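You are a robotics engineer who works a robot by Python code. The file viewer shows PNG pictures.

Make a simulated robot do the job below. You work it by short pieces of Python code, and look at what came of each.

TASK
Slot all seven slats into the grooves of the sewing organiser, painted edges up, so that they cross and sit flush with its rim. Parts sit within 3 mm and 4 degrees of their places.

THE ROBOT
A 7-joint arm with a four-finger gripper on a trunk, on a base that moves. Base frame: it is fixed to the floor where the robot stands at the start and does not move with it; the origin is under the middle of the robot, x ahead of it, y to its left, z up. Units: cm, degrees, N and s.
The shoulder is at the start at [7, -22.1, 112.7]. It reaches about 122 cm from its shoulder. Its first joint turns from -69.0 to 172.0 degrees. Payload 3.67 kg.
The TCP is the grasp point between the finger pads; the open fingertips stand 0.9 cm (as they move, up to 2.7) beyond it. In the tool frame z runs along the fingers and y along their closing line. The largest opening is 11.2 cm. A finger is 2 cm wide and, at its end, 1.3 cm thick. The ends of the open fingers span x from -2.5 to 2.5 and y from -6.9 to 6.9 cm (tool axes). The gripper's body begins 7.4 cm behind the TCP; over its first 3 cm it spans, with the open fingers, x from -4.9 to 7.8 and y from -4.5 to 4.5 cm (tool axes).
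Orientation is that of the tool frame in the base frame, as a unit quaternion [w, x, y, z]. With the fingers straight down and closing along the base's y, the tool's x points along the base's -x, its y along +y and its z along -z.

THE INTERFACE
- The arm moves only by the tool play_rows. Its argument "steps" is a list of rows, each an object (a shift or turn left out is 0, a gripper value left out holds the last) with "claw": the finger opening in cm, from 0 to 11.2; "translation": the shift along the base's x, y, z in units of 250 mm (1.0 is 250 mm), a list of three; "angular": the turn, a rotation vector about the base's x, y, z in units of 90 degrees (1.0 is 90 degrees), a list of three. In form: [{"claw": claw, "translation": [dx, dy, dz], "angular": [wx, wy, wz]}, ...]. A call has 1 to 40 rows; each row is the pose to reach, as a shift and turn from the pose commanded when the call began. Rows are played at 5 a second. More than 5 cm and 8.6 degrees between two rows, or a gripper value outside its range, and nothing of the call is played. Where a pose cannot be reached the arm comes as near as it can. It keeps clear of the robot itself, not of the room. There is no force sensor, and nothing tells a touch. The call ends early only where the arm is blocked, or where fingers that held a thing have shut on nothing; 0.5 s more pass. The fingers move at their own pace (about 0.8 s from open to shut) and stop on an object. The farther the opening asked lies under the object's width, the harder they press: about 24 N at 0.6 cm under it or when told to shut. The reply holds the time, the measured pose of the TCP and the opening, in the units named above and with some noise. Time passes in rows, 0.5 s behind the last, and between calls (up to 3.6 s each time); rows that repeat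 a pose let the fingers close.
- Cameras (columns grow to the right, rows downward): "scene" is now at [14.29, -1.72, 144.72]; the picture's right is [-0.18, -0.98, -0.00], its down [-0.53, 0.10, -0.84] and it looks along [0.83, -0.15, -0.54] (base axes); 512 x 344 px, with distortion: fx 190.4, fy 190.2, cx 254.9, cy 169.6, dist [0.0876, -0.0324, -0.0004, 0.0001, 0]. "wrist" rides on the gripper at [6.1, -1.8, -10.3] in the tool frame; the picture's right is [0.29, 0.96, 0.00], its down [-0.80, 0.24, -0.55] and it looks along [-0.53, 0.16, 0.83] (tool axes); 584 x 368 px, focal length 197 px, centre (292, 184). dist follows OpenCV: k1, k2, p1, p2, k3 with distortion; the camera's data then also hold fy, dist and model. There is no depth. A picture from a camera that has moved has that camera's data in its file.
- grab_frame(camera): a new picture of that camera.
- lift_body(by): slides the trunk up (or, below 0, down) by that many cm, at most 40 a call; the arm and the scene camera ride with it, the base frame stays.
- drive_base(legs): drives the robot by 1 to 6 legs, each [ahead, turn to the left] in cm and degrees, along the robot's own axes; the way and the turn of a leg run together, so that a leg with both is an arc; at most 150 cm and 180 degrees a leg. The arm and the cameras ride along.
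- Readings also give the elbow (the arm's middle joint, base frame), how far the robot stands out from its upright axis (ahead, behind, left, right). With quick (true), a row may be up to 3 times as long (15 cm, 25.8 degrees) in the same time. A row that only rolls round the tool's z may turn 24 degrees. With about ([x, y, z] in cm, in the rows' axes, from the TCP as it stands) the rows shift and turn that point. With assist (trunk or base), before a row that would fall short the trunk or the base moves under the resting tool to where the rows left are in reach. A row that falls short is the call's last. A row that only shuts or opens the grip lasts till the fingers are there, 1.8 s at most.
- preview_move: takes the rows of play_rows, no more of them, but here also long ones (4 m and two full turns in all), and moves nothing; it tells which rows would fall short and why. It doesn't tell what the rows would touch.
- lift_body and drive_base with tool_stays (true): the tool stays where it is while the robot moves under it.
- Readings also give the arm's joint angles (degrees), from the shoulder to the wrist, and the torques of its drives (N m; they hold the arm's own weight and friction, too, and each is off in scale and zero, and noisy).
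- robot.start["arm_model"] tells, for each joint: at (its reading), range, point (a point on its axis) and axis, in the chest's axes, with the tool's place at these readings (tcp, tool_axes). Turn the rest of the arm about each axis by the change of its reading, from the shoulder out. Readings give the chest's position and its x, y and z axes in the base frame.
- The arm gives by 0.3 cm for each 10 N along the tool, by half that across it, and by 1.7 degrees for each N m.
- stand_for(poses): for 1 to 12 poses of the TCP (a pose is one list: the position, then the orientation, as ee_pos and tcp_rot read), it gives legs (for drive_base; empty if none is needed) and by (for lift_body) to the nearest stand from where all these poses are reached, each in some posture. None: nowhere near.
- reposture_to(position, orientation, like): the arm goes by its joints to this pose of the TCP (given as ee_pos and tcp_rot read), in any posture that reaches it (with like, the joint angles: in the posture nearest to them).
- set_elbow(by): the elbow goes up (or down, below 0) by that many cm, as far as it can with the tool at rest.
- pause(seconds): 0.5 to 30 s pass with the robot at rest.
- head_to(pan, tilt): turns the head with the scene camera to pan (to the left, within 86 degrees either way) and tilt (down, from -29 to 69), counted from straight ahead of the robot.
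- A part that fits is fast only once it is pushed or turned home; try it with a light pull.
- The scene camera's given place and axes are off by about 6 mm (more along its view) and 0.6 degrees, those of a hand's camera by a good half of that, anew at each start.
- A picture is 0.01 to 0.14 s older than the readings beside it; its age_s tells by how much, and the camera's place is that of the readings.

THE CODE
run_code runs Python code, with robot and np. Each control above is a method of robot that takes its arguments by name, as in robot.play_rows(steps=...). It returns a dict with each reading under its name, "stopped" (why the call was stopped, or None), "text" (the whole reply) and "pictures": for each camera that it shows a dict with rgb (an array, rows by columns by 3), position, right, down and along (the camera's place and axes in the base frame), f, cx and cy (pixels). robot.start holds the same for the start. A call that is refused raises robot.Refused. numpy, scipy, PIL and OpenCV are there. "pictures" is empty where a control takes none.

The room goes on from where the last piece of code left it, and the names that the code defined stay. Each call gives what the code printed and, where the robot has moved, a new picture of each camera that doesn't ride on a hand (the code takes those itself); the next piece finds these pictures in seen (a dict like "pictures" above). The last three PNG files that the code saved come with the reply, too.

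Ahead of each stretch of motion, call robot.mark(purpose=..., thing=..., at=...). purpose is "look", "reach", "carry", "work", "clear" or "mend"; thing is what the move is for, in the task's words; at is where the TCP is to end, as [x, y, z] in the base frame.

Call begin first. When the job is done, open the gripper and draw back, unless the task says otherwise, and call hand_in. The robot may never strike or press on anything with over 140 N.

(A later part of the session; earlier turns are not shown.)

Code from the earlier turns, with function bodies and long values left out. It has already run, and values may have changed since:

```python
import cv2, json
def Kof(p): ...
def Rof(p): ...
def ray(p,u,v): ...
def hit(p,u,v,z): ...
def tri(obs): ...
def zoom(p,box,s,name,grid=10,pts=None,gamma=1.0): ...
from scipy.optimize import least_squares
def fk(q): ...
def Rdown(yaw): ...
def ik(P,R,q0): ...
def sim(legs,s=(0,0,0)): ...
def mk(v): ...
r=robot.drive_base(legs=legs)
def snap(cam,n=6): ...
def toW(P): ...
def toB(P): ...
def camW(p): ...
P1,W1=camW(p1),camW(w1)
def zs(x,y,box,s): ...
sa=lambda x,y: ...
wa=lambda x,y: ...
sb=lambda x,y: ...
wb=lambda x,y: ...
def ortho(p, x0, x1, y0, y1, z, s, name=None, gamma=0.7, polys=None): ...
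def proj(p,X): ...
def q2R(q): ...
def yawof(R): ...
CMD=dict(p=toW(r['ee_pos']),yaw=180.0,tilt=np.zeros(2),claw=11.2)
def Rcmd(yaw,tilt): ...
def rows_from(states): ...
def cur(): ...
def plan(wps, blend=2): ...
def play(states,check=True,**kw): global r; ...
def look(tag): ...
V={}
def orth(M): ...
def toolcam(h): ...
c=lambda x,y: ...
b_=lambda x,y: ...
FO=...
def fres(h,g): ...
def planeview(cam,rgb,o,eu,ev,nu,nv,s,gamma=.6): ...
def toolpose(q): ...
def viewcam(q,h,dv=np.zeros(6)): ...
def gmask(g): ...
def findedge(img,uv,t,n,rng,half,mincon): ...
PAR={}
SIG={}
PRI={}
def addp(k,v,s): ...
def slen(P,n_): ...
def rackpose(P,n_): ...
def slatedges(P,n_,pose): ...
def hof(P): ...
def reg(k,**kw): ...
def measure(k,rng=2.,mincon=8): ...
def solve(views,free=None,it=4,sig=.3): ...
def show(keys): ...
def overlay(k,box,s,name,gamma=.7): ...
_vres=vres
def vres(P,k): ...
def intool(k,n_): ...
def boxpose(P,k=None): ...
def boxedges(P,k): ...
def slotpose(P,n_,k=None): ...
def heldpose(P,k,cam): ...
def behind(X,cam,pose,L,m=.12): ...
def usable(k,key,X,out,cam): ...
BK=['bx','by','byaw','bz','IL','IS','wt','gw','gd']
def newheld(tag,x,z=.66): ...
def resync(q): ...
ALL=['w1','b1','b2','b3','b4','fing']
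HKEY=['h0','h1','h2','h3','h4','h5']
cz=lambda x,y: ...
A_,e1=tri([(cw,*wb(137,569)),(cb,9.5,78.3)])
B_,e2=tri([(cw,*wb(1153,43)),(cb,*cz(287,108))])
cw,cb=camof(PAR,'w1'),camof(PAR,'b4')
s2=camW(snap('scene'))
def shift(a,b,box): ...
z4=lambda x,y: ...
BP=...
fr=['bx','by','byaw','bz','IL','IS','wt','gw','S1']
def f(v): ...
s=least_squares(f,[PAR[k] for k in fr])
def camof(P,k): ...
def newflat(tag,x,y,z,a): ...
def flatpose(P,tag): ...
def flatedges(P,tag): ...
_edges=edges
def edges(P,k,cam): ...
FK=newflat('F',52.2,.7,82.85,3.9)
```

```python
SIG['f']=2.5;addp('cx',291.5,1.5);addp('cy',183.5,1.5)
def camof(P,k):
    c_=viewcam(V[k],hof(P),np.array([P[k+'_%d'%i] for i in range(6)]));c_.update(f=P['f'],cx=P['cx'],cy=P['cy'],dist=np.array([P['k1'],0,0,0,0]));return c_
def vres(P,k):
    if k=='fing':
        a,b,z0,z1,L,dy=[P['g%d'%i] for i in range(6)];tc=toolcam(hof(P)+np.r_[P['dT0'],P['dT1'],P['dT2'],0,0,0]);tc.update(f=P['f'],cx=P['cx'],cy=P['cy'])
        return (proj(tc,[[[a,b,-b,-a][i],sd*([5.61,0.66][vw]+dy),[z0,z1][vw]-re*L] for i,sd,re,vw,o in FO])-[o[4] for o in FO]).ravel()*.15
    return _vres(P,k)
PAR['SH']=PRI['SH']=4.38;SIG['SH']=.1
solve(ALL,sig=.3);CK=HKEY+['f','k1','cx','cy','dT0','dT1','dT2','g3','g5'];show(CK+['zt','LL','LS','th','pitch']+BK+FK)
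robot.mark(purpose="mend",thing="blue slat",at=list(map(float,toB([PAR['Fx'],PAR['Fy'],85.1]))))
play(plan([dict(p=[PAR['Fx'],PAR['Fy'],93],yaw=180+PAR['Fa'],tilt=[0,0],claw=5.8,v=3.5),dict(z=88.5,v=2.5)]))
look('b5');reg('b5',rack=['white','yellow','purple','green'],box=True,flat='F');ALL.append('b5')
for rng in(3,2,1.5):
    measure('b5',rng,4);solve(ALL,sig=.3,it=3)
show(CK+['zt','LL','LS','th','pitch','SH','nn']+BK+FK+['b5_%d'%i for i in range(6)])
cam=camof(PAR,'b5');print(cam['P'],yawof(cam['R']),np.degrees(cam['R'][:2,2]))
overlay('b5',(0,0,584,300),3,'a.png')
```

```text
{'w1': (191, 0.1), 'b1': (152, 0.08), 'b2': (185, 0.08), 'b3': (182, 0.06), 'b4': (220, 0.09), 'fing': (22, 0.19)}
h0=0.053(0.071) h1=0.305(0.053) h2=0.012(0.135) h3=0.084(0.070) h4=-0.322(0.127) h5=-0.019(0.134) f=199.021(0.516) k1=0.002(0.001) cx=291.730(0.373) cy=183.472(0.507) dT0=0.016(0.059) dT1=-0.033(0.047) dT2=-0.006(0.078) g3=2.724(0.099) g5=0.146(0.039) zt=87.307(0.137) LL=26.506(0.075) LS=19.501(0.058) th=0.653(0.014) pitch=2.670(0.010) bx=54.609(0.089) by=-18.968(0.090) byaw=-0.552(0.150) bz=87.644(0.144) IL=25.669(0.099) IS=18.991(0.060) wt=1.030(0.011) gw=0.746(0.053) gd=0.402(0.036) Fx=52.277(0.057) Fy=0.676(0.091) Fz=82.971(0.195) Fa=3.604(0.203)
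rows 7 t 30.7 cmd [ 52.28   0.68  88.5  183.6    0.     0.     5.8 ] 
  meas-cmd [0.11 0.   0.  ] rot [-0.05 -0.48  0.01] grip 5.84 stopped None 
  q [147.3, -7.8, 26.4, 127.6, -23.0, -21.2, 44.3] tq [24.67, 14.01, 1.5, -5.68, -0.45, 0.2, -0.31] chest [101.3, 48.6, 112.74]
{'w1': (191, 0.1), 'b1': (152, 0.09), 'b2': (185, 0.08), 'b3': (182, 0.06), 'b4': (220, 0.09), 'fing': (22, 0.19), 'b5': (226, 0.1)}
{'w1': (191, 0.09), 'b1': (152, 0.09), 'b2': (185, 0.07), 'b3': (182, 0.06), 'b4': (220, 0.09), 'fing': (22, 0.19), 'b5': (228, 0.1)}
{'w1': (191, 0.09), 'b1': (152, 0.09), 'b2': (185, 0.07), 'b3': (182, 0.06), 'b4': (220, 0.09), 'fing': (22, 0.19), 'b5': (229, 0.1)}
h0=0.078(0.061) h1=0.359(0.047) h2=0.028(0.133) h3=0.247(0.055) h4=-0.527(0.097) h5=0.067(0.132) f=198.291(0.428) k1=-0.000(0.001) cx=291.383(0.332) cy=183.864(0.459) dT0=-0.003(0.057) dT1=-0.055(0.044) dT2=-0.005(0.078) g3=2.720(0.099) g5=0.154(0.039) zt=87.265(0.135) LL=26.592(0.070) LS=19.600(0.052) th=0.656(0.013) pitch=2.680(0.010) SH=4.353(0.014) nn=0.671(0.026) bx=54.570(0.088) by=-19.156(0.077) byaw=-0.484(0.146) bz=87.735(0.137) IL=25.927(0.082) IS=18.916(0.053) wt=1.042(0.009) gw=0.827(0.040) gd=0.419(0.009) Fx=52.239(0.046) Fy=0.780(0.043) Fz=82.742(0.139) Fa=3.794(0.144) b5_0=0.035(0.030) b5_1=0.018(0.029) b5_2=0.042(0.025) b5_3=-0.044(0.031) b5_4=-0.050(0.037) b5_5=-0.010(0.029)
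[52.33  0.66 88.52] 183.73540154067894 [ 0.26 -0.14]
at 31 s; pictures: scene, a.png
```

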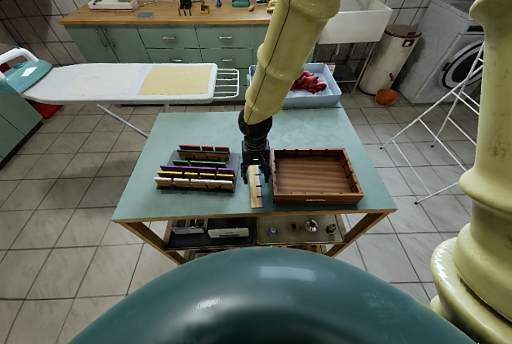

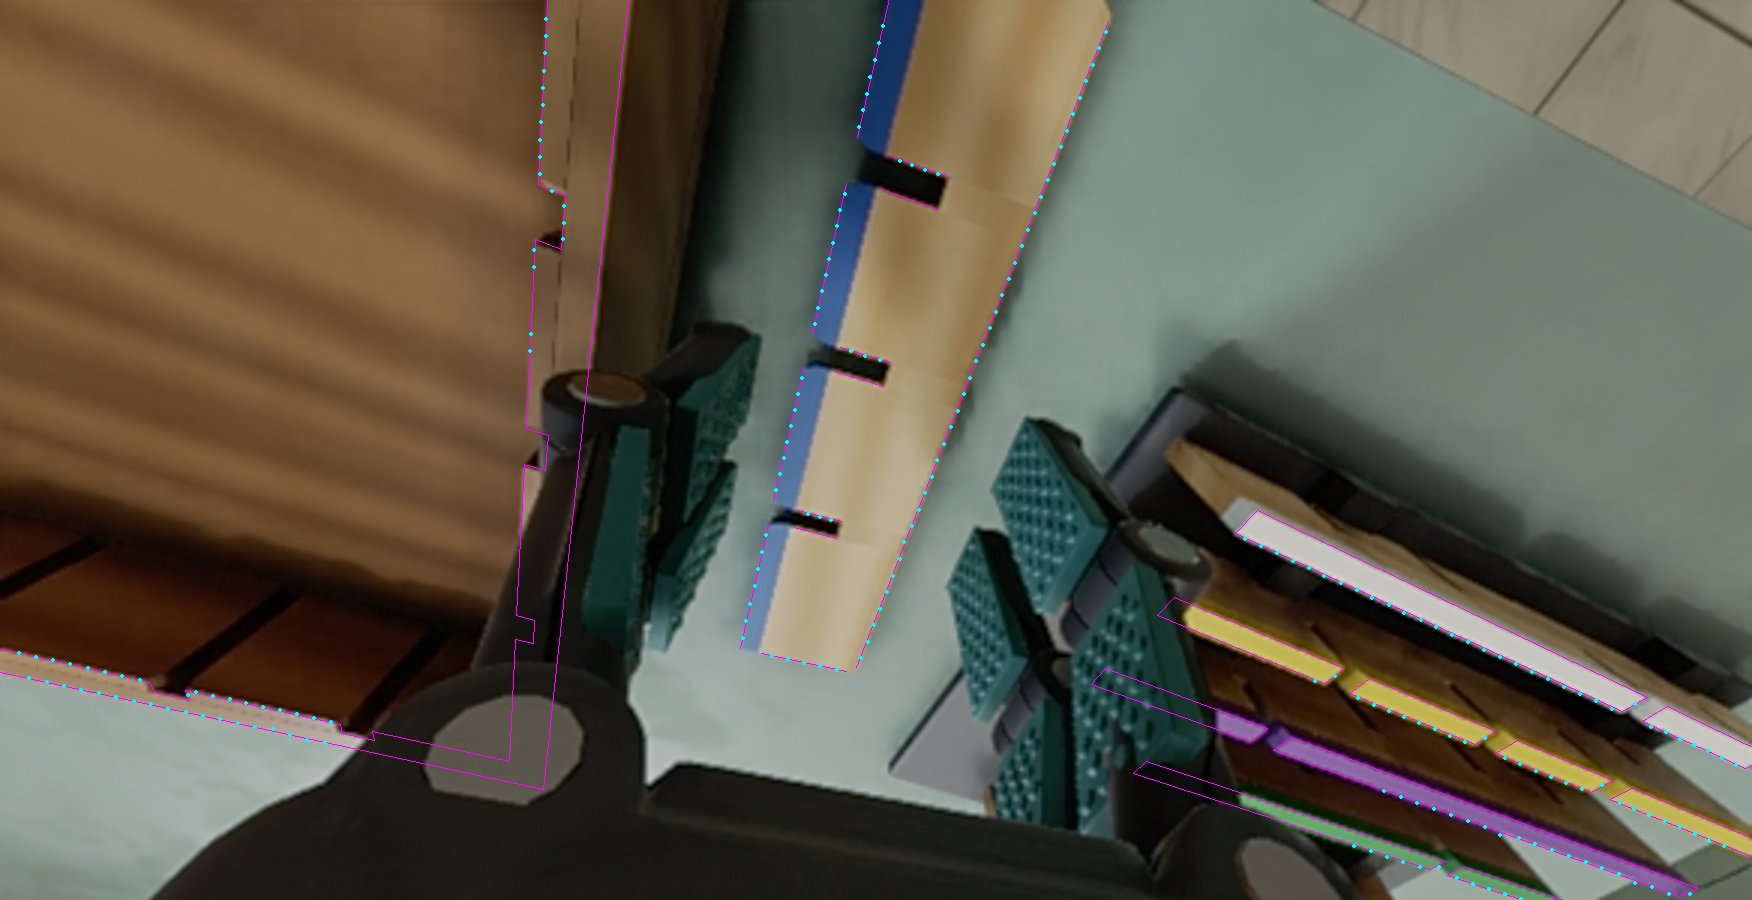

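```python
st=plan([dict(p=[PAR['Fx']-.05,PAR['Fy'],84.85],v=1.3)],blend=1)
a=st[-1].copy();b=a.copy();b[6]=3.5;c1=b.copy();c1[2]+=.5;c2=b.copy();c2[2]+=1.5
play(np.vstack([st,b,c1,c2]))
look('b6');reg('b6',rack=['white','yellow','purple','green'],box=True,flat='G');GK=newflat('G',PAR['Fx'],PAR['Fy'],PAR['Fz']+1.5,PAR['Fa'])
for rng in(3,2,1.5):
    measure('b6',rng,4);solve(['b6'],free=GK+['b6_%d'%i for i in range(6)],sig=.3,it=3)
show(GK+['b6_%d'%i for i in range(6)]);cam=camof(PAR,'b6');print(cam['P'],yawof(cam['R']),np.degrees(cam['R'][:2,2]))
overlay('b6',(0,0,584,300),3,'a.png')
```

```text
rows 7 t 33.1 cmd [ 52.19   0.78  86.35 183.6    0.     0.     3.5 ] 
  meas-cmd [-0.02 -0.01 -0.07] rot [ 0.04 -0.41  0.01] grip 4.37 stopped None 
  q [145.1, -9.1, 25.8, 127.5, -24.9, -18.8, 46.3] tq [24.7, 14.41, 1.46, -5.63, -0.36, -0.01, -0.43] chest [101.29, 48.5, 112.75]
{'b6': (209, 0.14)}
{'b6': (212, 0.11)}
{'b6': (212, 0.11)}
Gx=52.255(0.008) Gy=0.796(0.006) Gz=84.220(0.011) Ga=3.812(0.040) b6_0=-0.098(0.006) b6_1=0.040(0.005) b6_2=0.181(0.006) b6_3=0.032(0.017) b6_4=-0.033(0.028) b6_5=-0.004(0.019)
[52.18  0.78 86.29] 183.74294627153 [ 0.21 -0.12]
at 33 s; pictures: scene, a.png
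```

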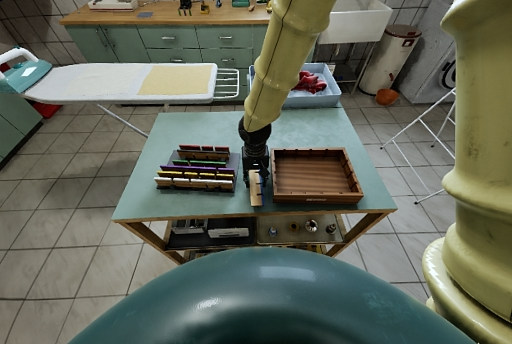

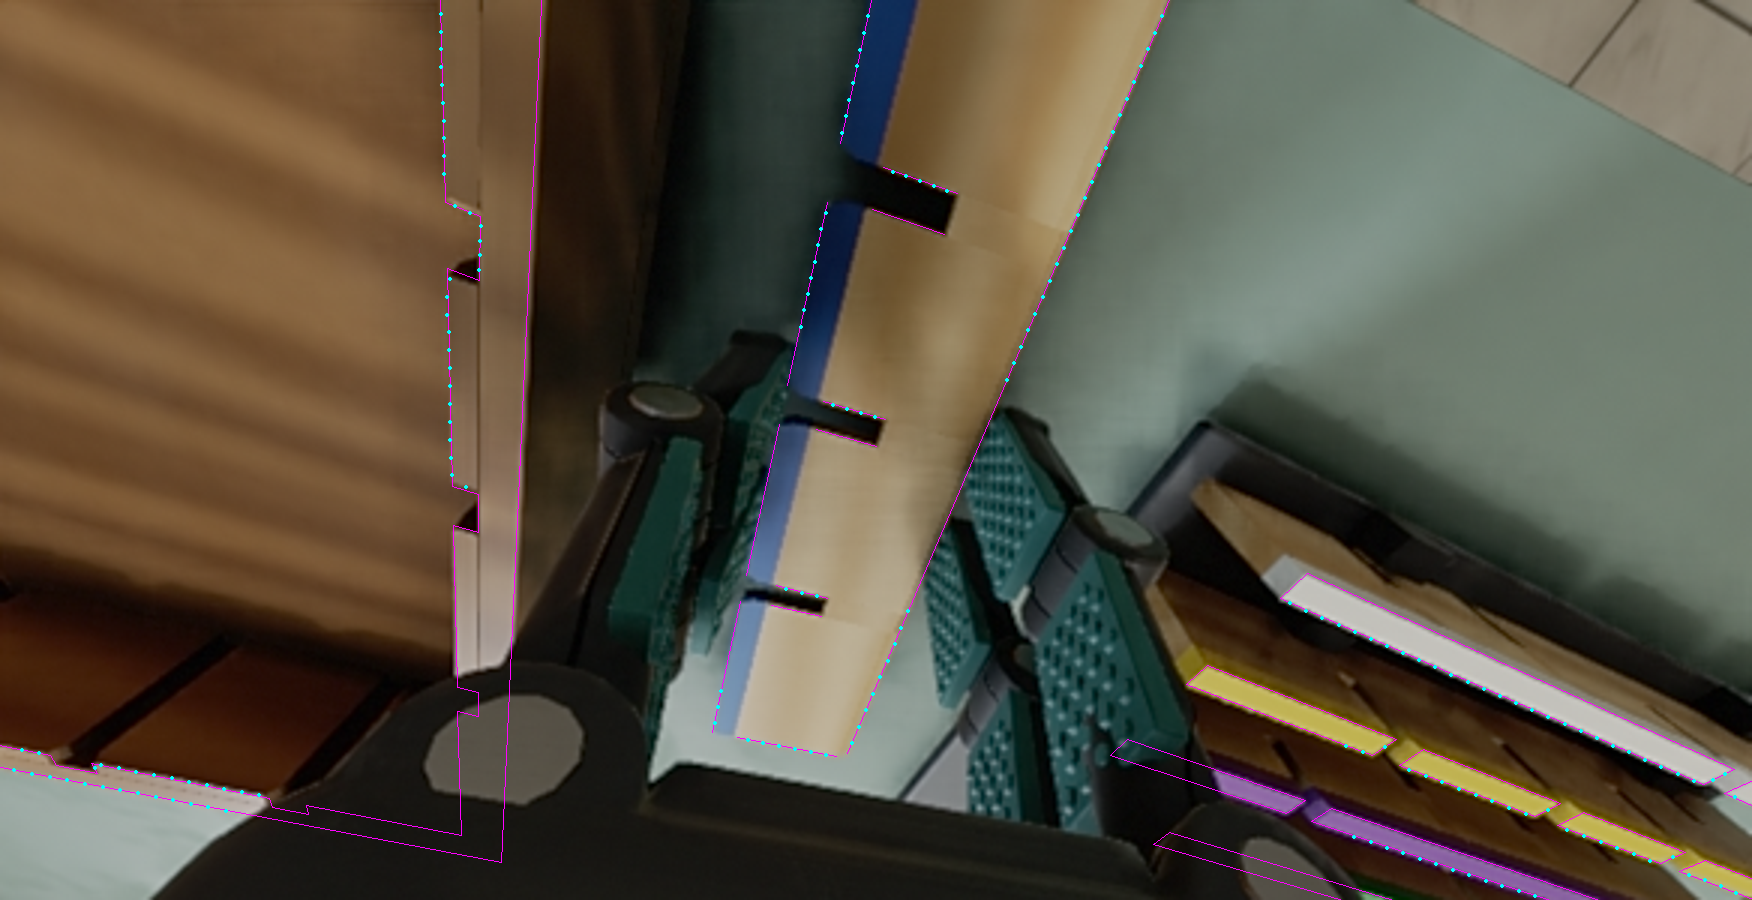

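```python
robot.mark(purpose="mend",thing="blue slat",at=list(map(float,toB([52.05,-10.2,90.5]))))
st=plan([dict(z=91.9,v=2.2),dict(p=[52.05,-10.2,91.9],yaw=212.8,v=2.4),dict(z=90.55,v=.8)])
play(st)
look('b7');reg('b7',rack=[],box=True,flat='J');JK=newflat('J',52.1,-10.2,88.4,33)
for rng in(3,2,1.5):
    measure('b7',rng,4);solve(['b7'],free=JK+['b7_%d'%i for i in range(6)],sig=.3,it=3)
show(JK+['b7_%d'%i for i in range(6)]);cam=camof(PAR,'b7');print(cam['P'],yawof(cam['R']),np.degrees(cam['R'][:2,2]))
overlay('b7',(0,0,584,300),3,'a.png')
```

```text
rows 11 t 36.0 cmd [ 52.05 -10.2   90.55 212.8    0.     0.     3.5 ] 
  meas-cmd [0.14 0.14 0.02] rot [ 0.07  0.09 -0.33] grip 4.37 stopped None 
  q [148.4, 6.8, 20.8, 132.9, -41.9, -24.8, 21.4] tq [23.67, 1.5, 4.18, -5.71, -0.41, -0.05, -0.28] chest [101.36, 48.52, 112.95]
{'b7': (150, 0.28)}
{'b7': (146, 0.25)}
{'b7': (146, 0.25)}
Jx=52.133(0.007) Jy=-10.028(0.013) Jz=88.542(0.014) Ja=32.711(0.049) b7_0=0.074(0.006) b7_1=0.176(0.013) b7_2=-0.034(0.009) b7_3=0.040(0.035) b7_4=0.009(0.034) b7_5=-0.067(0.032)
[ 52.08 -10.08  90.62] 212.71032345787924 [-0.08  0.17]
at 36 s; pictures: scene, a.png
```

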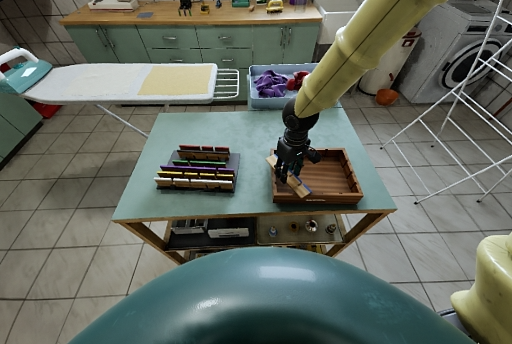

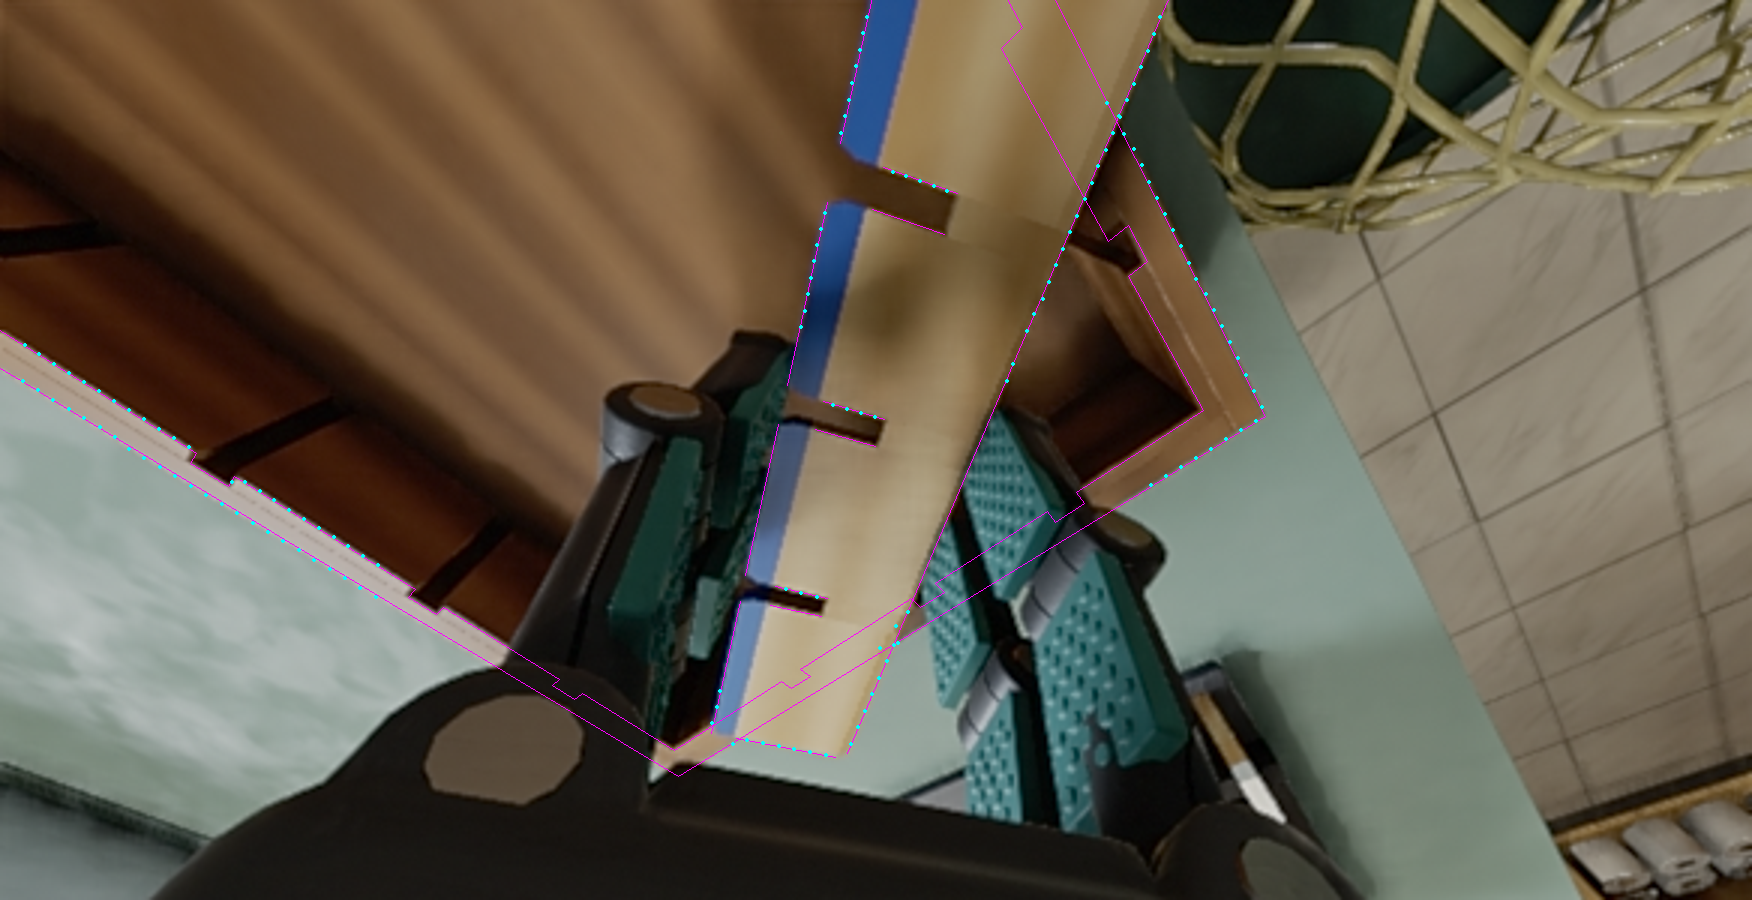

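```python
def regrasp(tag,at,al=25):
    C,el,eu=flatpose(PAR,tag);C=C.copy();C[2]=PAR['bz'];E=C-eu*PAR['SH']/2;Z=np.array([0,0,1.]);a=np.radians(al)
    av=np.cos(a)*eu+np.sin(a)*Z;nv=np.cos(a)*Z-np.sin(a)*eu
    return dict(p=E+nv*.4+av*(at+2.7),yaw=180+PAR[tag+'a'],tilt=el[:2]*(90-al)),E,eu
w_,E,eu=regrasp('J',6.0);print(w_)
a=cur();a[2]-=.2;b=a.copy();b[6]=5.5
sv=dict(CMD);CMD.update(p=b[:3].copy(),claw=5.5)
st=plan([dict(z=92.6,v=1.5),w_]);CMD.update(sv)
st=np.vstack([a,b,st])
for s in st:
    R=Rcmd(s[3],s[4:6]);g=s[6]/2;pts=np.array([(0,sd*y,z) for sd in(-1,1) for y in(g,g+1.3) for z in np.linspace(-2,2.7,10)])@R.T+s[:3]
    u=(pts-E)@eu;z=pts[:,2]-E[2];d=np.hypot(np.maximum(0,np.maximum(-u,u-4.35)),np.maximum(0,np.maximum(-z,z-.6)));print(s,d.min().round(2),z.min().round(2))
print(robot.preview_move(steps=rows_from(st))['text'])
q_,e=ik(w_['p']-[0,0,112.8],Rcmd(w_['yaw'],w_['tilt']),np.array(r['joint angles']));print(q_,e,fk(q_)[2]+[0,0,112.8])
```

```text
{'p': array([ 55.13, -14.69,  91.77]), 'yaw': np.float64(212.710797063154), 'tilt': array([54.69, 35.13])}
[ 52.05 -10.2   90.35 212.8    0.     0.     3.5 ] 0.0 -0.08
[ 52.05 -10.2   90.35 212.8    0.     0.     5.5 ] 0.47 -0.08
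[ 52.05 -10.2   90.71 212.8    0.     0.     5.5 ] 0.47 0.27
[ 52.07 -10.23  91.64 212.8    0.34   0.22   5.5 ] 0.77 1.17
[ 52.23 -10.47  92.38 212.79   3.25   2.09   5.5 ] 1.42 1.68
[ 52.56 -10.94  92.46 212.79   9.03   5.8    5.5 ] 1.41 1.32
[ 52.93 -11.48  92.36 212.77  15.6   10.02   5.5 ] 1.36 0.78
[ 53.3  -12.02  92.27 212.76  22.17  14.24   5.5 ] 1.43 0.31
[ 53.67 -12.56  92.17 212.75  28.74  18.46   5.5 ] 1.55 -0.08
[ 54.04 -13.1   92.07 212.74  35.31  22.68   5.5 ] 1.68 -0.38
[ 54.41 -13.64  91.97 212.73  41.88  26.9    5.5 ] 1.81 -0.6
[ 54.77 -14.17  91.87 212.72  48.42  31.1    5.5 ] 1.94 -0.73
[ 55.03 -14.55  91.8  212.71  53.04  34.07   5.5 ] 2.04 -0.77
[ 55.13 -14.69  91.77 212.71  54.69  35.13   5.5 ] 2.08 -0.77
every row is in reach
[118.36  51.92  38.69 113.74  -7.09 -61.15 -24.46] 0.0006213290974922243 [[  6.99 -13.61 112.81]
 [  6.99 -22.14 112.81]
 [ 15.46 -34.42 117.39]
 [ 38.15 -61.66 126.39]
 [ 49.09 -53.44 118.53]
 [ 65.98 -31.58 101.14]
 [ 63.28 -27.38  98.81]]
at 36 s; pictures: scene
```

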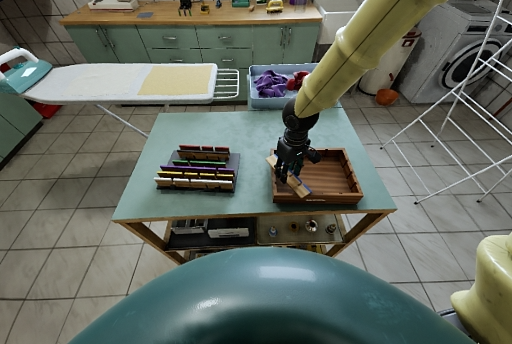

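```python
robot.mark(purpose="mend",thing="blue slat",at=list(map(float,toB(regrasp('J',1.0)[0]['p']))))
play(st);print(r['elbow'])
def reg(k,**kw):
    q=V[k];q.update(kw);q['mask']=gmask(q['grip']);P_,R_=toolpose(q)
    m=(q['Pm']-P_)/2
    for i in range(6): addp(k+'_%d'%i,m[i] if i<3 else 0,.05 if i<3 else .05)
for k in V:
    old=[PAR[k+'_%d'%i] for i in range(6)];reg(k);PAR.update({k+'_%d'%i:old[i] for i in range(6)})
def vk(k): return [k+'_%d'%i for i in range(6)]
look('b8');reg('b8',rack=[],box=True,flat='K');KK=newflat('K',PAR['Jx'],PAR['Jy'],PAR['bz']+.6,PAR['Ja'])
overlay('b8',(0,0,584,300),3,'a.png');zoom(snap('scene'),(250,110,390,220),8,'b.png',gamma=.8)
```

```text
rows 14 t 39.9 cmd [ 55.13 -14.69  91.77 212.71  54.69  35.13   5.5 ] 
  meas-cmd [-0.07 -0.07  0.1 ] rot [-0.04 -0.41 -0.3 ] grip 5.48 stopped None 
  q [116.6, 53.7, 41.7, 114.0, -9.6, -61.2, -21.9] tq [26.96, -14.06, 16.79, -0.93, 0.44, -0.56, -0.3] chest [101.18, 48.5, 112.59]
[49.86, -3.4, 124.75]
at 40 s; pictures: scene, a.png, b.png
```

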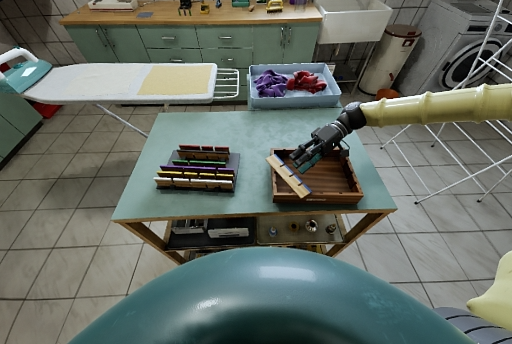

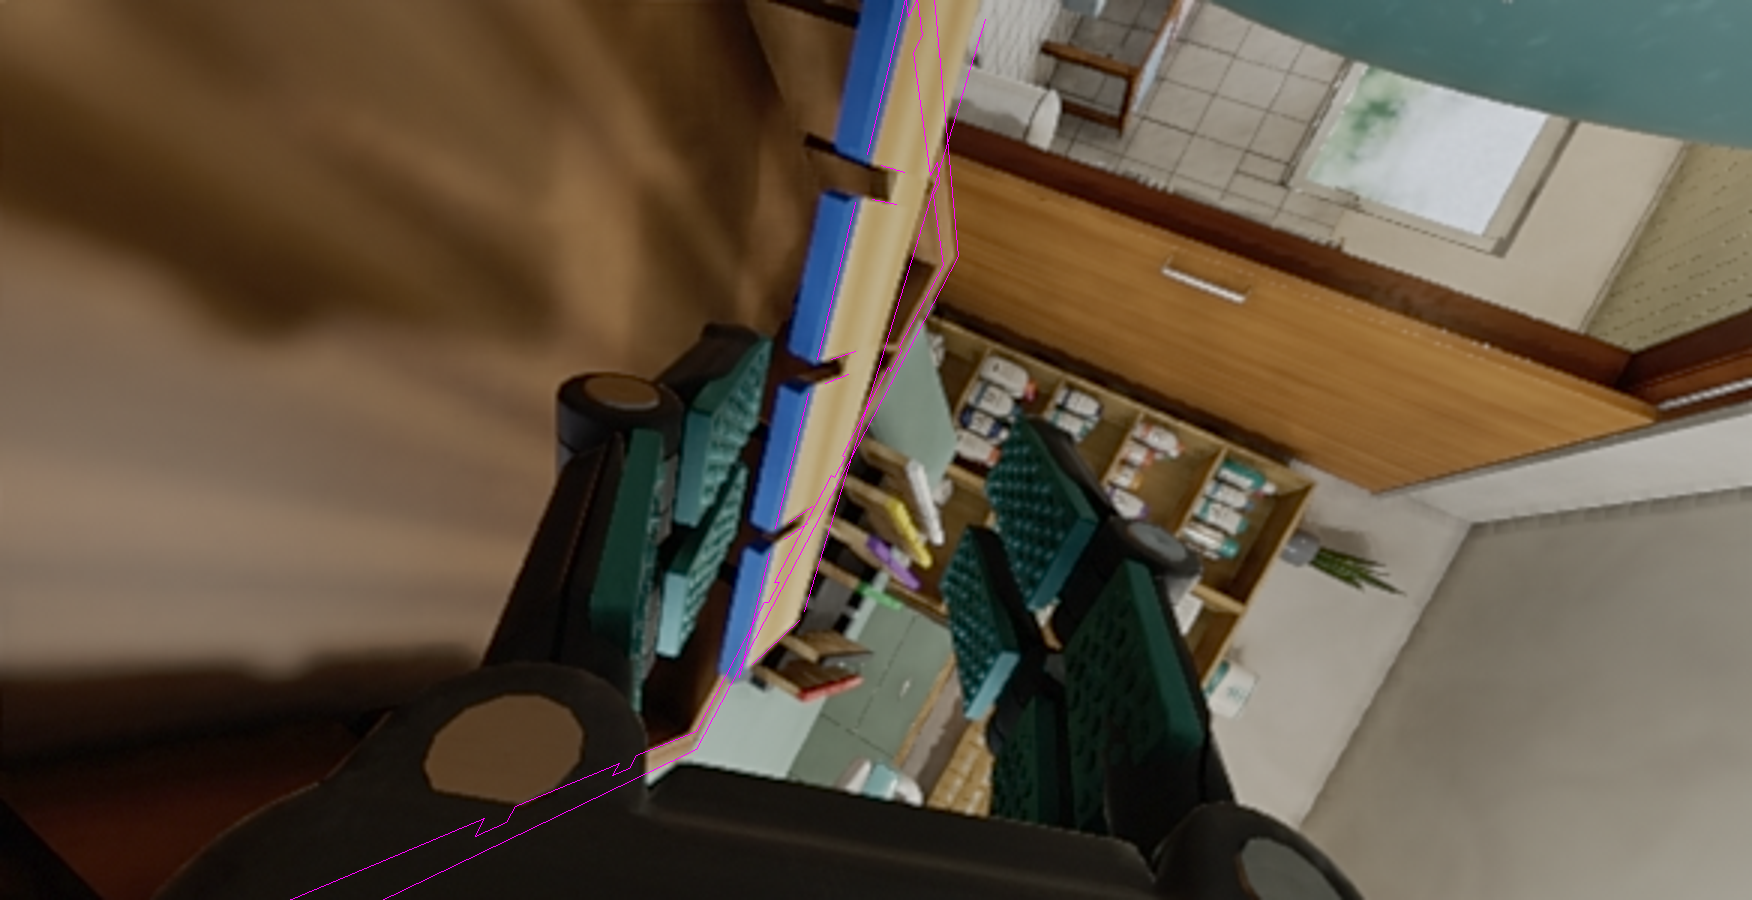

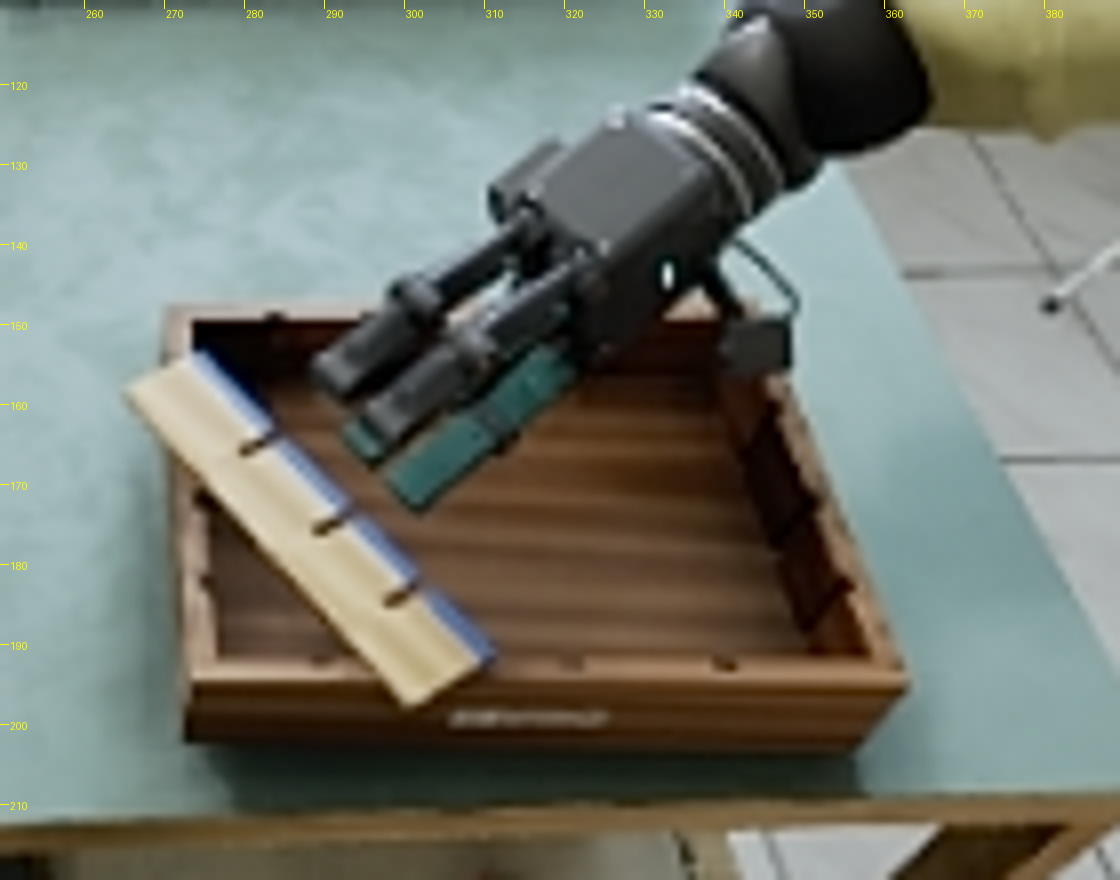

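```python
w_,E,eu=regrasp('J',0.9);w_['v']=1.6
st=plan([w_],blend=1);rows=[st]
for g in(4.4,3.4,2.4,1.4,0): b=st[-1].copy();b[6]=g;rows.append(b)
play(np.vstack(rows))
look('b9');HK=newheld('Hc',0,-.4);reg('b9',rack=[],box=False,held=('blue',-1,'Hc'))
overlay('b9',(150,0,450,280),4,'a.png');zoom(snap('scene'),(250,110,390,220),8,'b.png',gamma=.8)
```

```text
rows 10 t 43.8 cmd [ 52.63 -10.8   89.62 212.71  54.69  35.13   0.  ] 
  meas-cmd [-0.01  0.2   0.09] rot [ 0.15  0.08 -0.08] grip 0.58 stopped None 
  q [113.3, 51.2, 43.1, 117.2, -9.3, -55.0, -22.3] tq [26.7, -11.31, 16.52, 0.16, 0.43, -0.69, -0.36] chest [101.38, 48.54, 112.76]
at 44 s; pictures: scene, a.png, b.png
```

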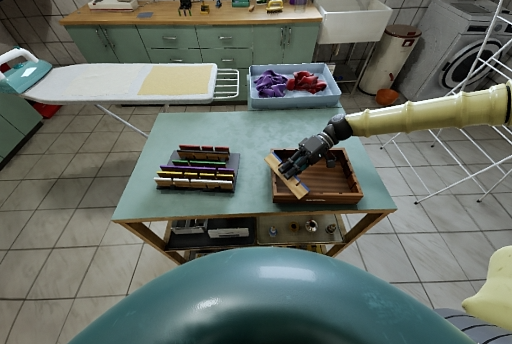

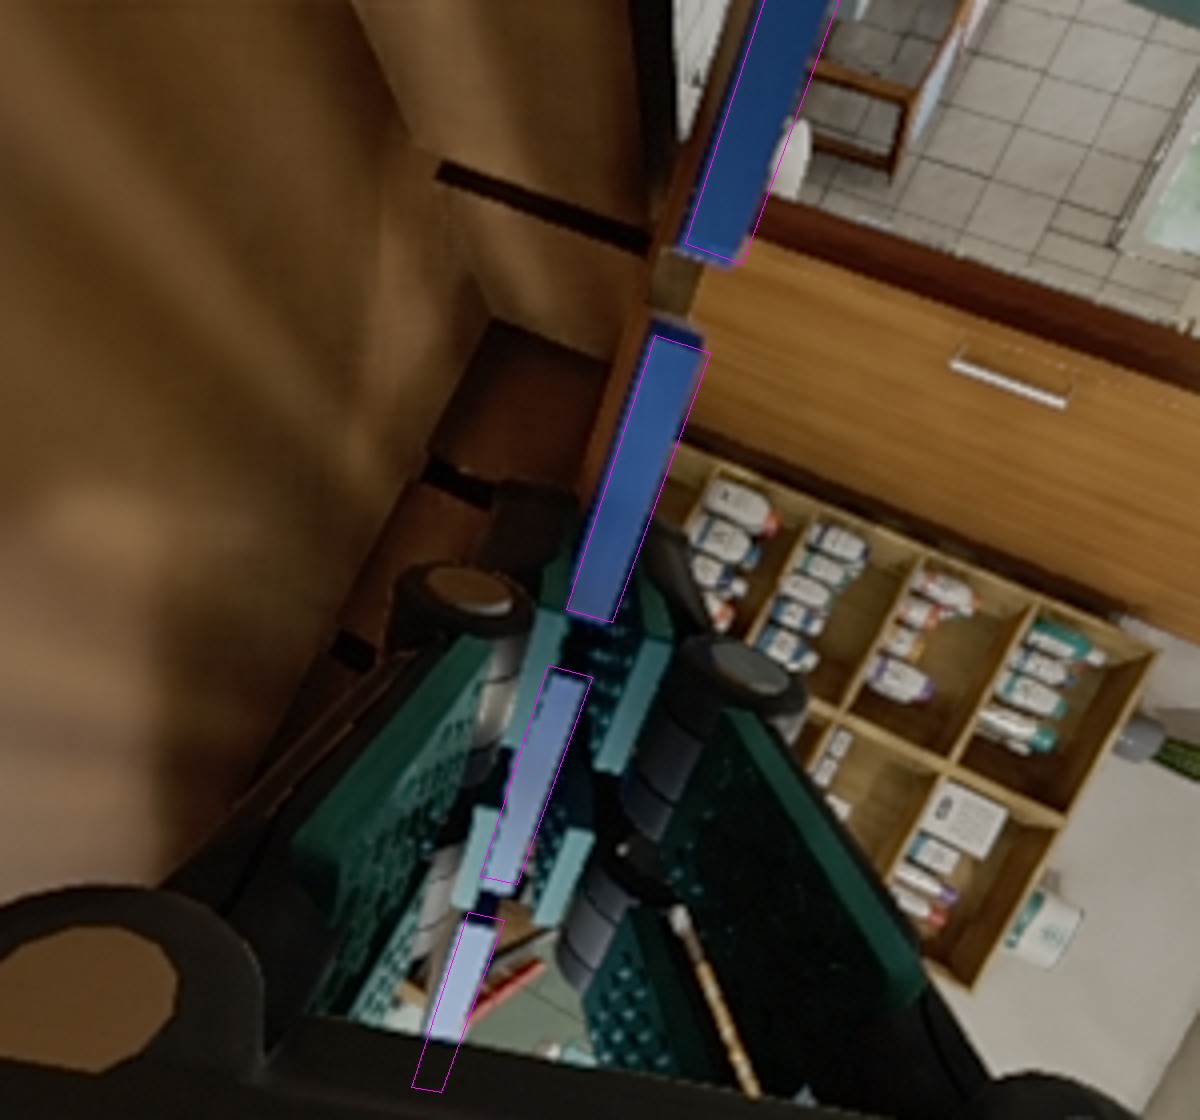

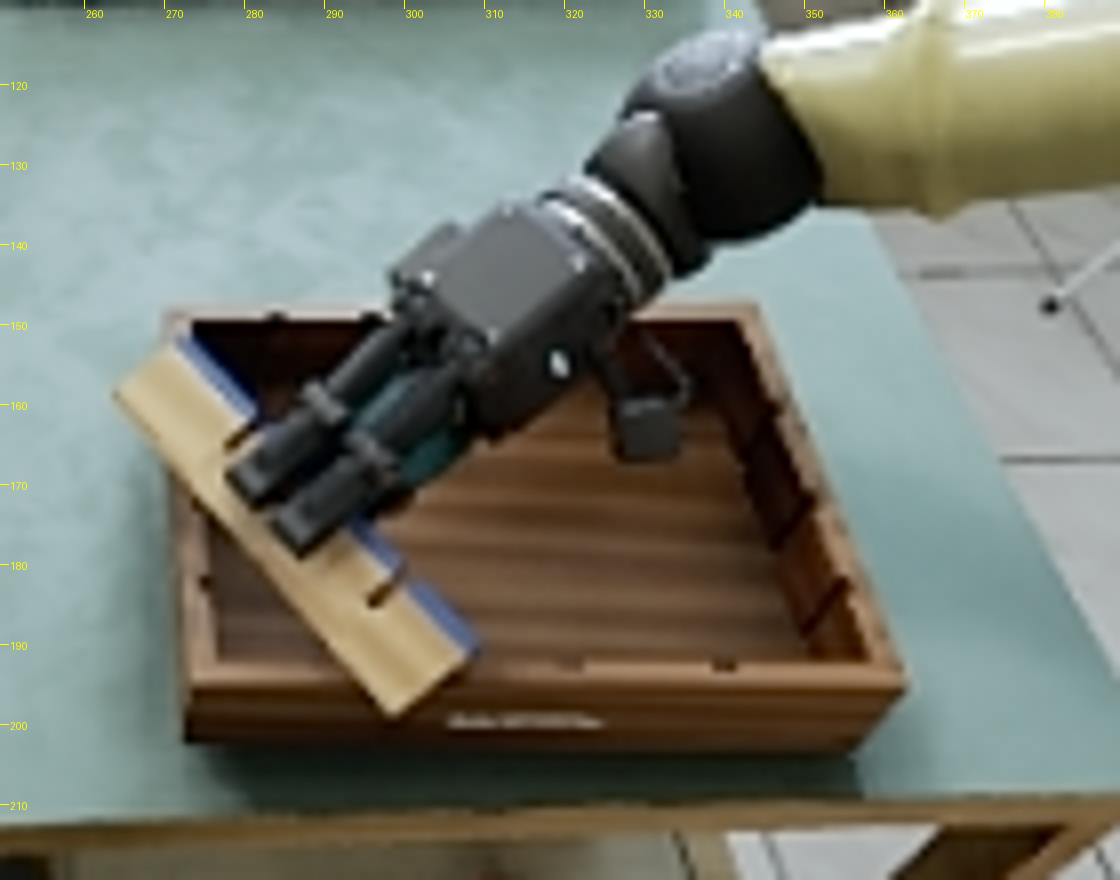

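```python
c_,ex,ey=slotpose(PAR,'blue')
robot.mark(purpose="carry",thing="blue slat",at=list(map(float,toB([c_[0],c_[1],87.4]))))
st=plan([dict(d=[0,0,2],v=1.5),dict(p=[c_[0],c_[1],94.5],yaw=180+PAR['byaw'],tilt=[0,0])])
print([round((s[:3]+Rcmd(s[3],s[4:6])@[0,0,4])[2],1) for s in st])
play(st)
look('b10');HK=newheld('Hd',0,-.4);PAR['Hdy']=0;reg('b10',rack=['white','yellow'],box=True,held=('blue',-1,'Hd'));ALL+=['b10']
for rng in(3,2):
    measure('b10',rng,4);solve(['b10'],free=HK+vk('b10'),sig=.3,it=3)
measure('b10',1.5,4);solve(ALL,sig=.3,it=3)
SK=['zt','LL','LS','th','nw','bias','pitch','S1','S2','S3','S4','La','Lb','Lc']
show(CK+SK+BK+HK+vk('b10'))
overlay('b10',(0,0,584,300),3,'a.png');overlay('b10',(220,0,420,270),5,'b.png')
```

```text
[np.float64(88.3), np.float64(89.1), np.float64(89.7), np.float64(89.8), np.float64(89.7), np.float64(89.7), np.float64(89.7), np.float64(89.7), np.float64(89.9), np.float64(90.0), np.float64(90.2), np.float64(90.4), np.float64(90.5)]
rows 13 t 46.9 cmd [ 54.64 -10.31  94.5  179.52   0.     0.     0.  ] 
  meas-cmd [-0.02  0.07 -0.08] rot [0.   0.   0.24] grip 0.58 stopped None 
  q [153.3, 2.8, 17.7, 129.7, -22.9, -27.3, 35.7] tq [23.03, 3.64, 3.12, -7.39, -0.43, 0.0, -0.32] chest [101.39, 48.52, 112.76]
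{'b10': (148, 0.1)}
{'b10': (151, 0.09)}
{'w1': (191, 0.09), 'b1': (152, 0.08), 'b2': (185, 0.07), 'b3': (182, 0.06), 'b4': (220, 0.11), 'fing': (22, 0.19), 'b5': (229, 0.1), 'b10': (151, 0.09)}
h0=0.066(0.063) h1=0.349(0.047) h2=0.044(0.134) h3=0.242(0.055) h4=-0.437(0.100) h5=-0.000(0.127) f=197.692(0.471) k1=0.000(0.001) cx=291.911(0.323) cy=183.502(0.461) dT0=0.003(0.058) dT1=-0.032(0.046) dT2=-0.001(0.078) g3=2.718(0.099) g5=0.156(0.039) zt=87.235(0.136) LL=26.663(0.069) LS=19.654(0.051) th=0.650(0.010) nw=0.908(0.025) bias=0.385(0.041) pitch=2.688(0.010) S1=8.849(0.300) S2=4.212(0.028) S3=-1.181(0.018) S4=-7.177(0.022) La=3.793(0.020) Lb=-1.387(0.017) Lc=-5.769(0.021) bx=54.641(0.081) by=-19.203(0.074) byaw=-0.515(0.136) bz=87.671(0.137) IL=25.919(0.073) IS=19.005(0.048) wt=1.043(0.008) gw=0.850(0.033) gd=0.419(0.009) Hdx=-0.087(0.057) Hdy=-0.025(0.060) Hdz=-0.392(0.199) Hdp=-0.020(0.982) Hdw=0.116(0.228) b10_0=0.049(0.034) b10_1=0.037(0.034) b10_2=0.112(0.026) b10_3=-0.041(0.035) b10_4=-0.011(0.047) b10_5=0.002(0.030)
at 47 s; pictures: scene, a.png, b.png
```

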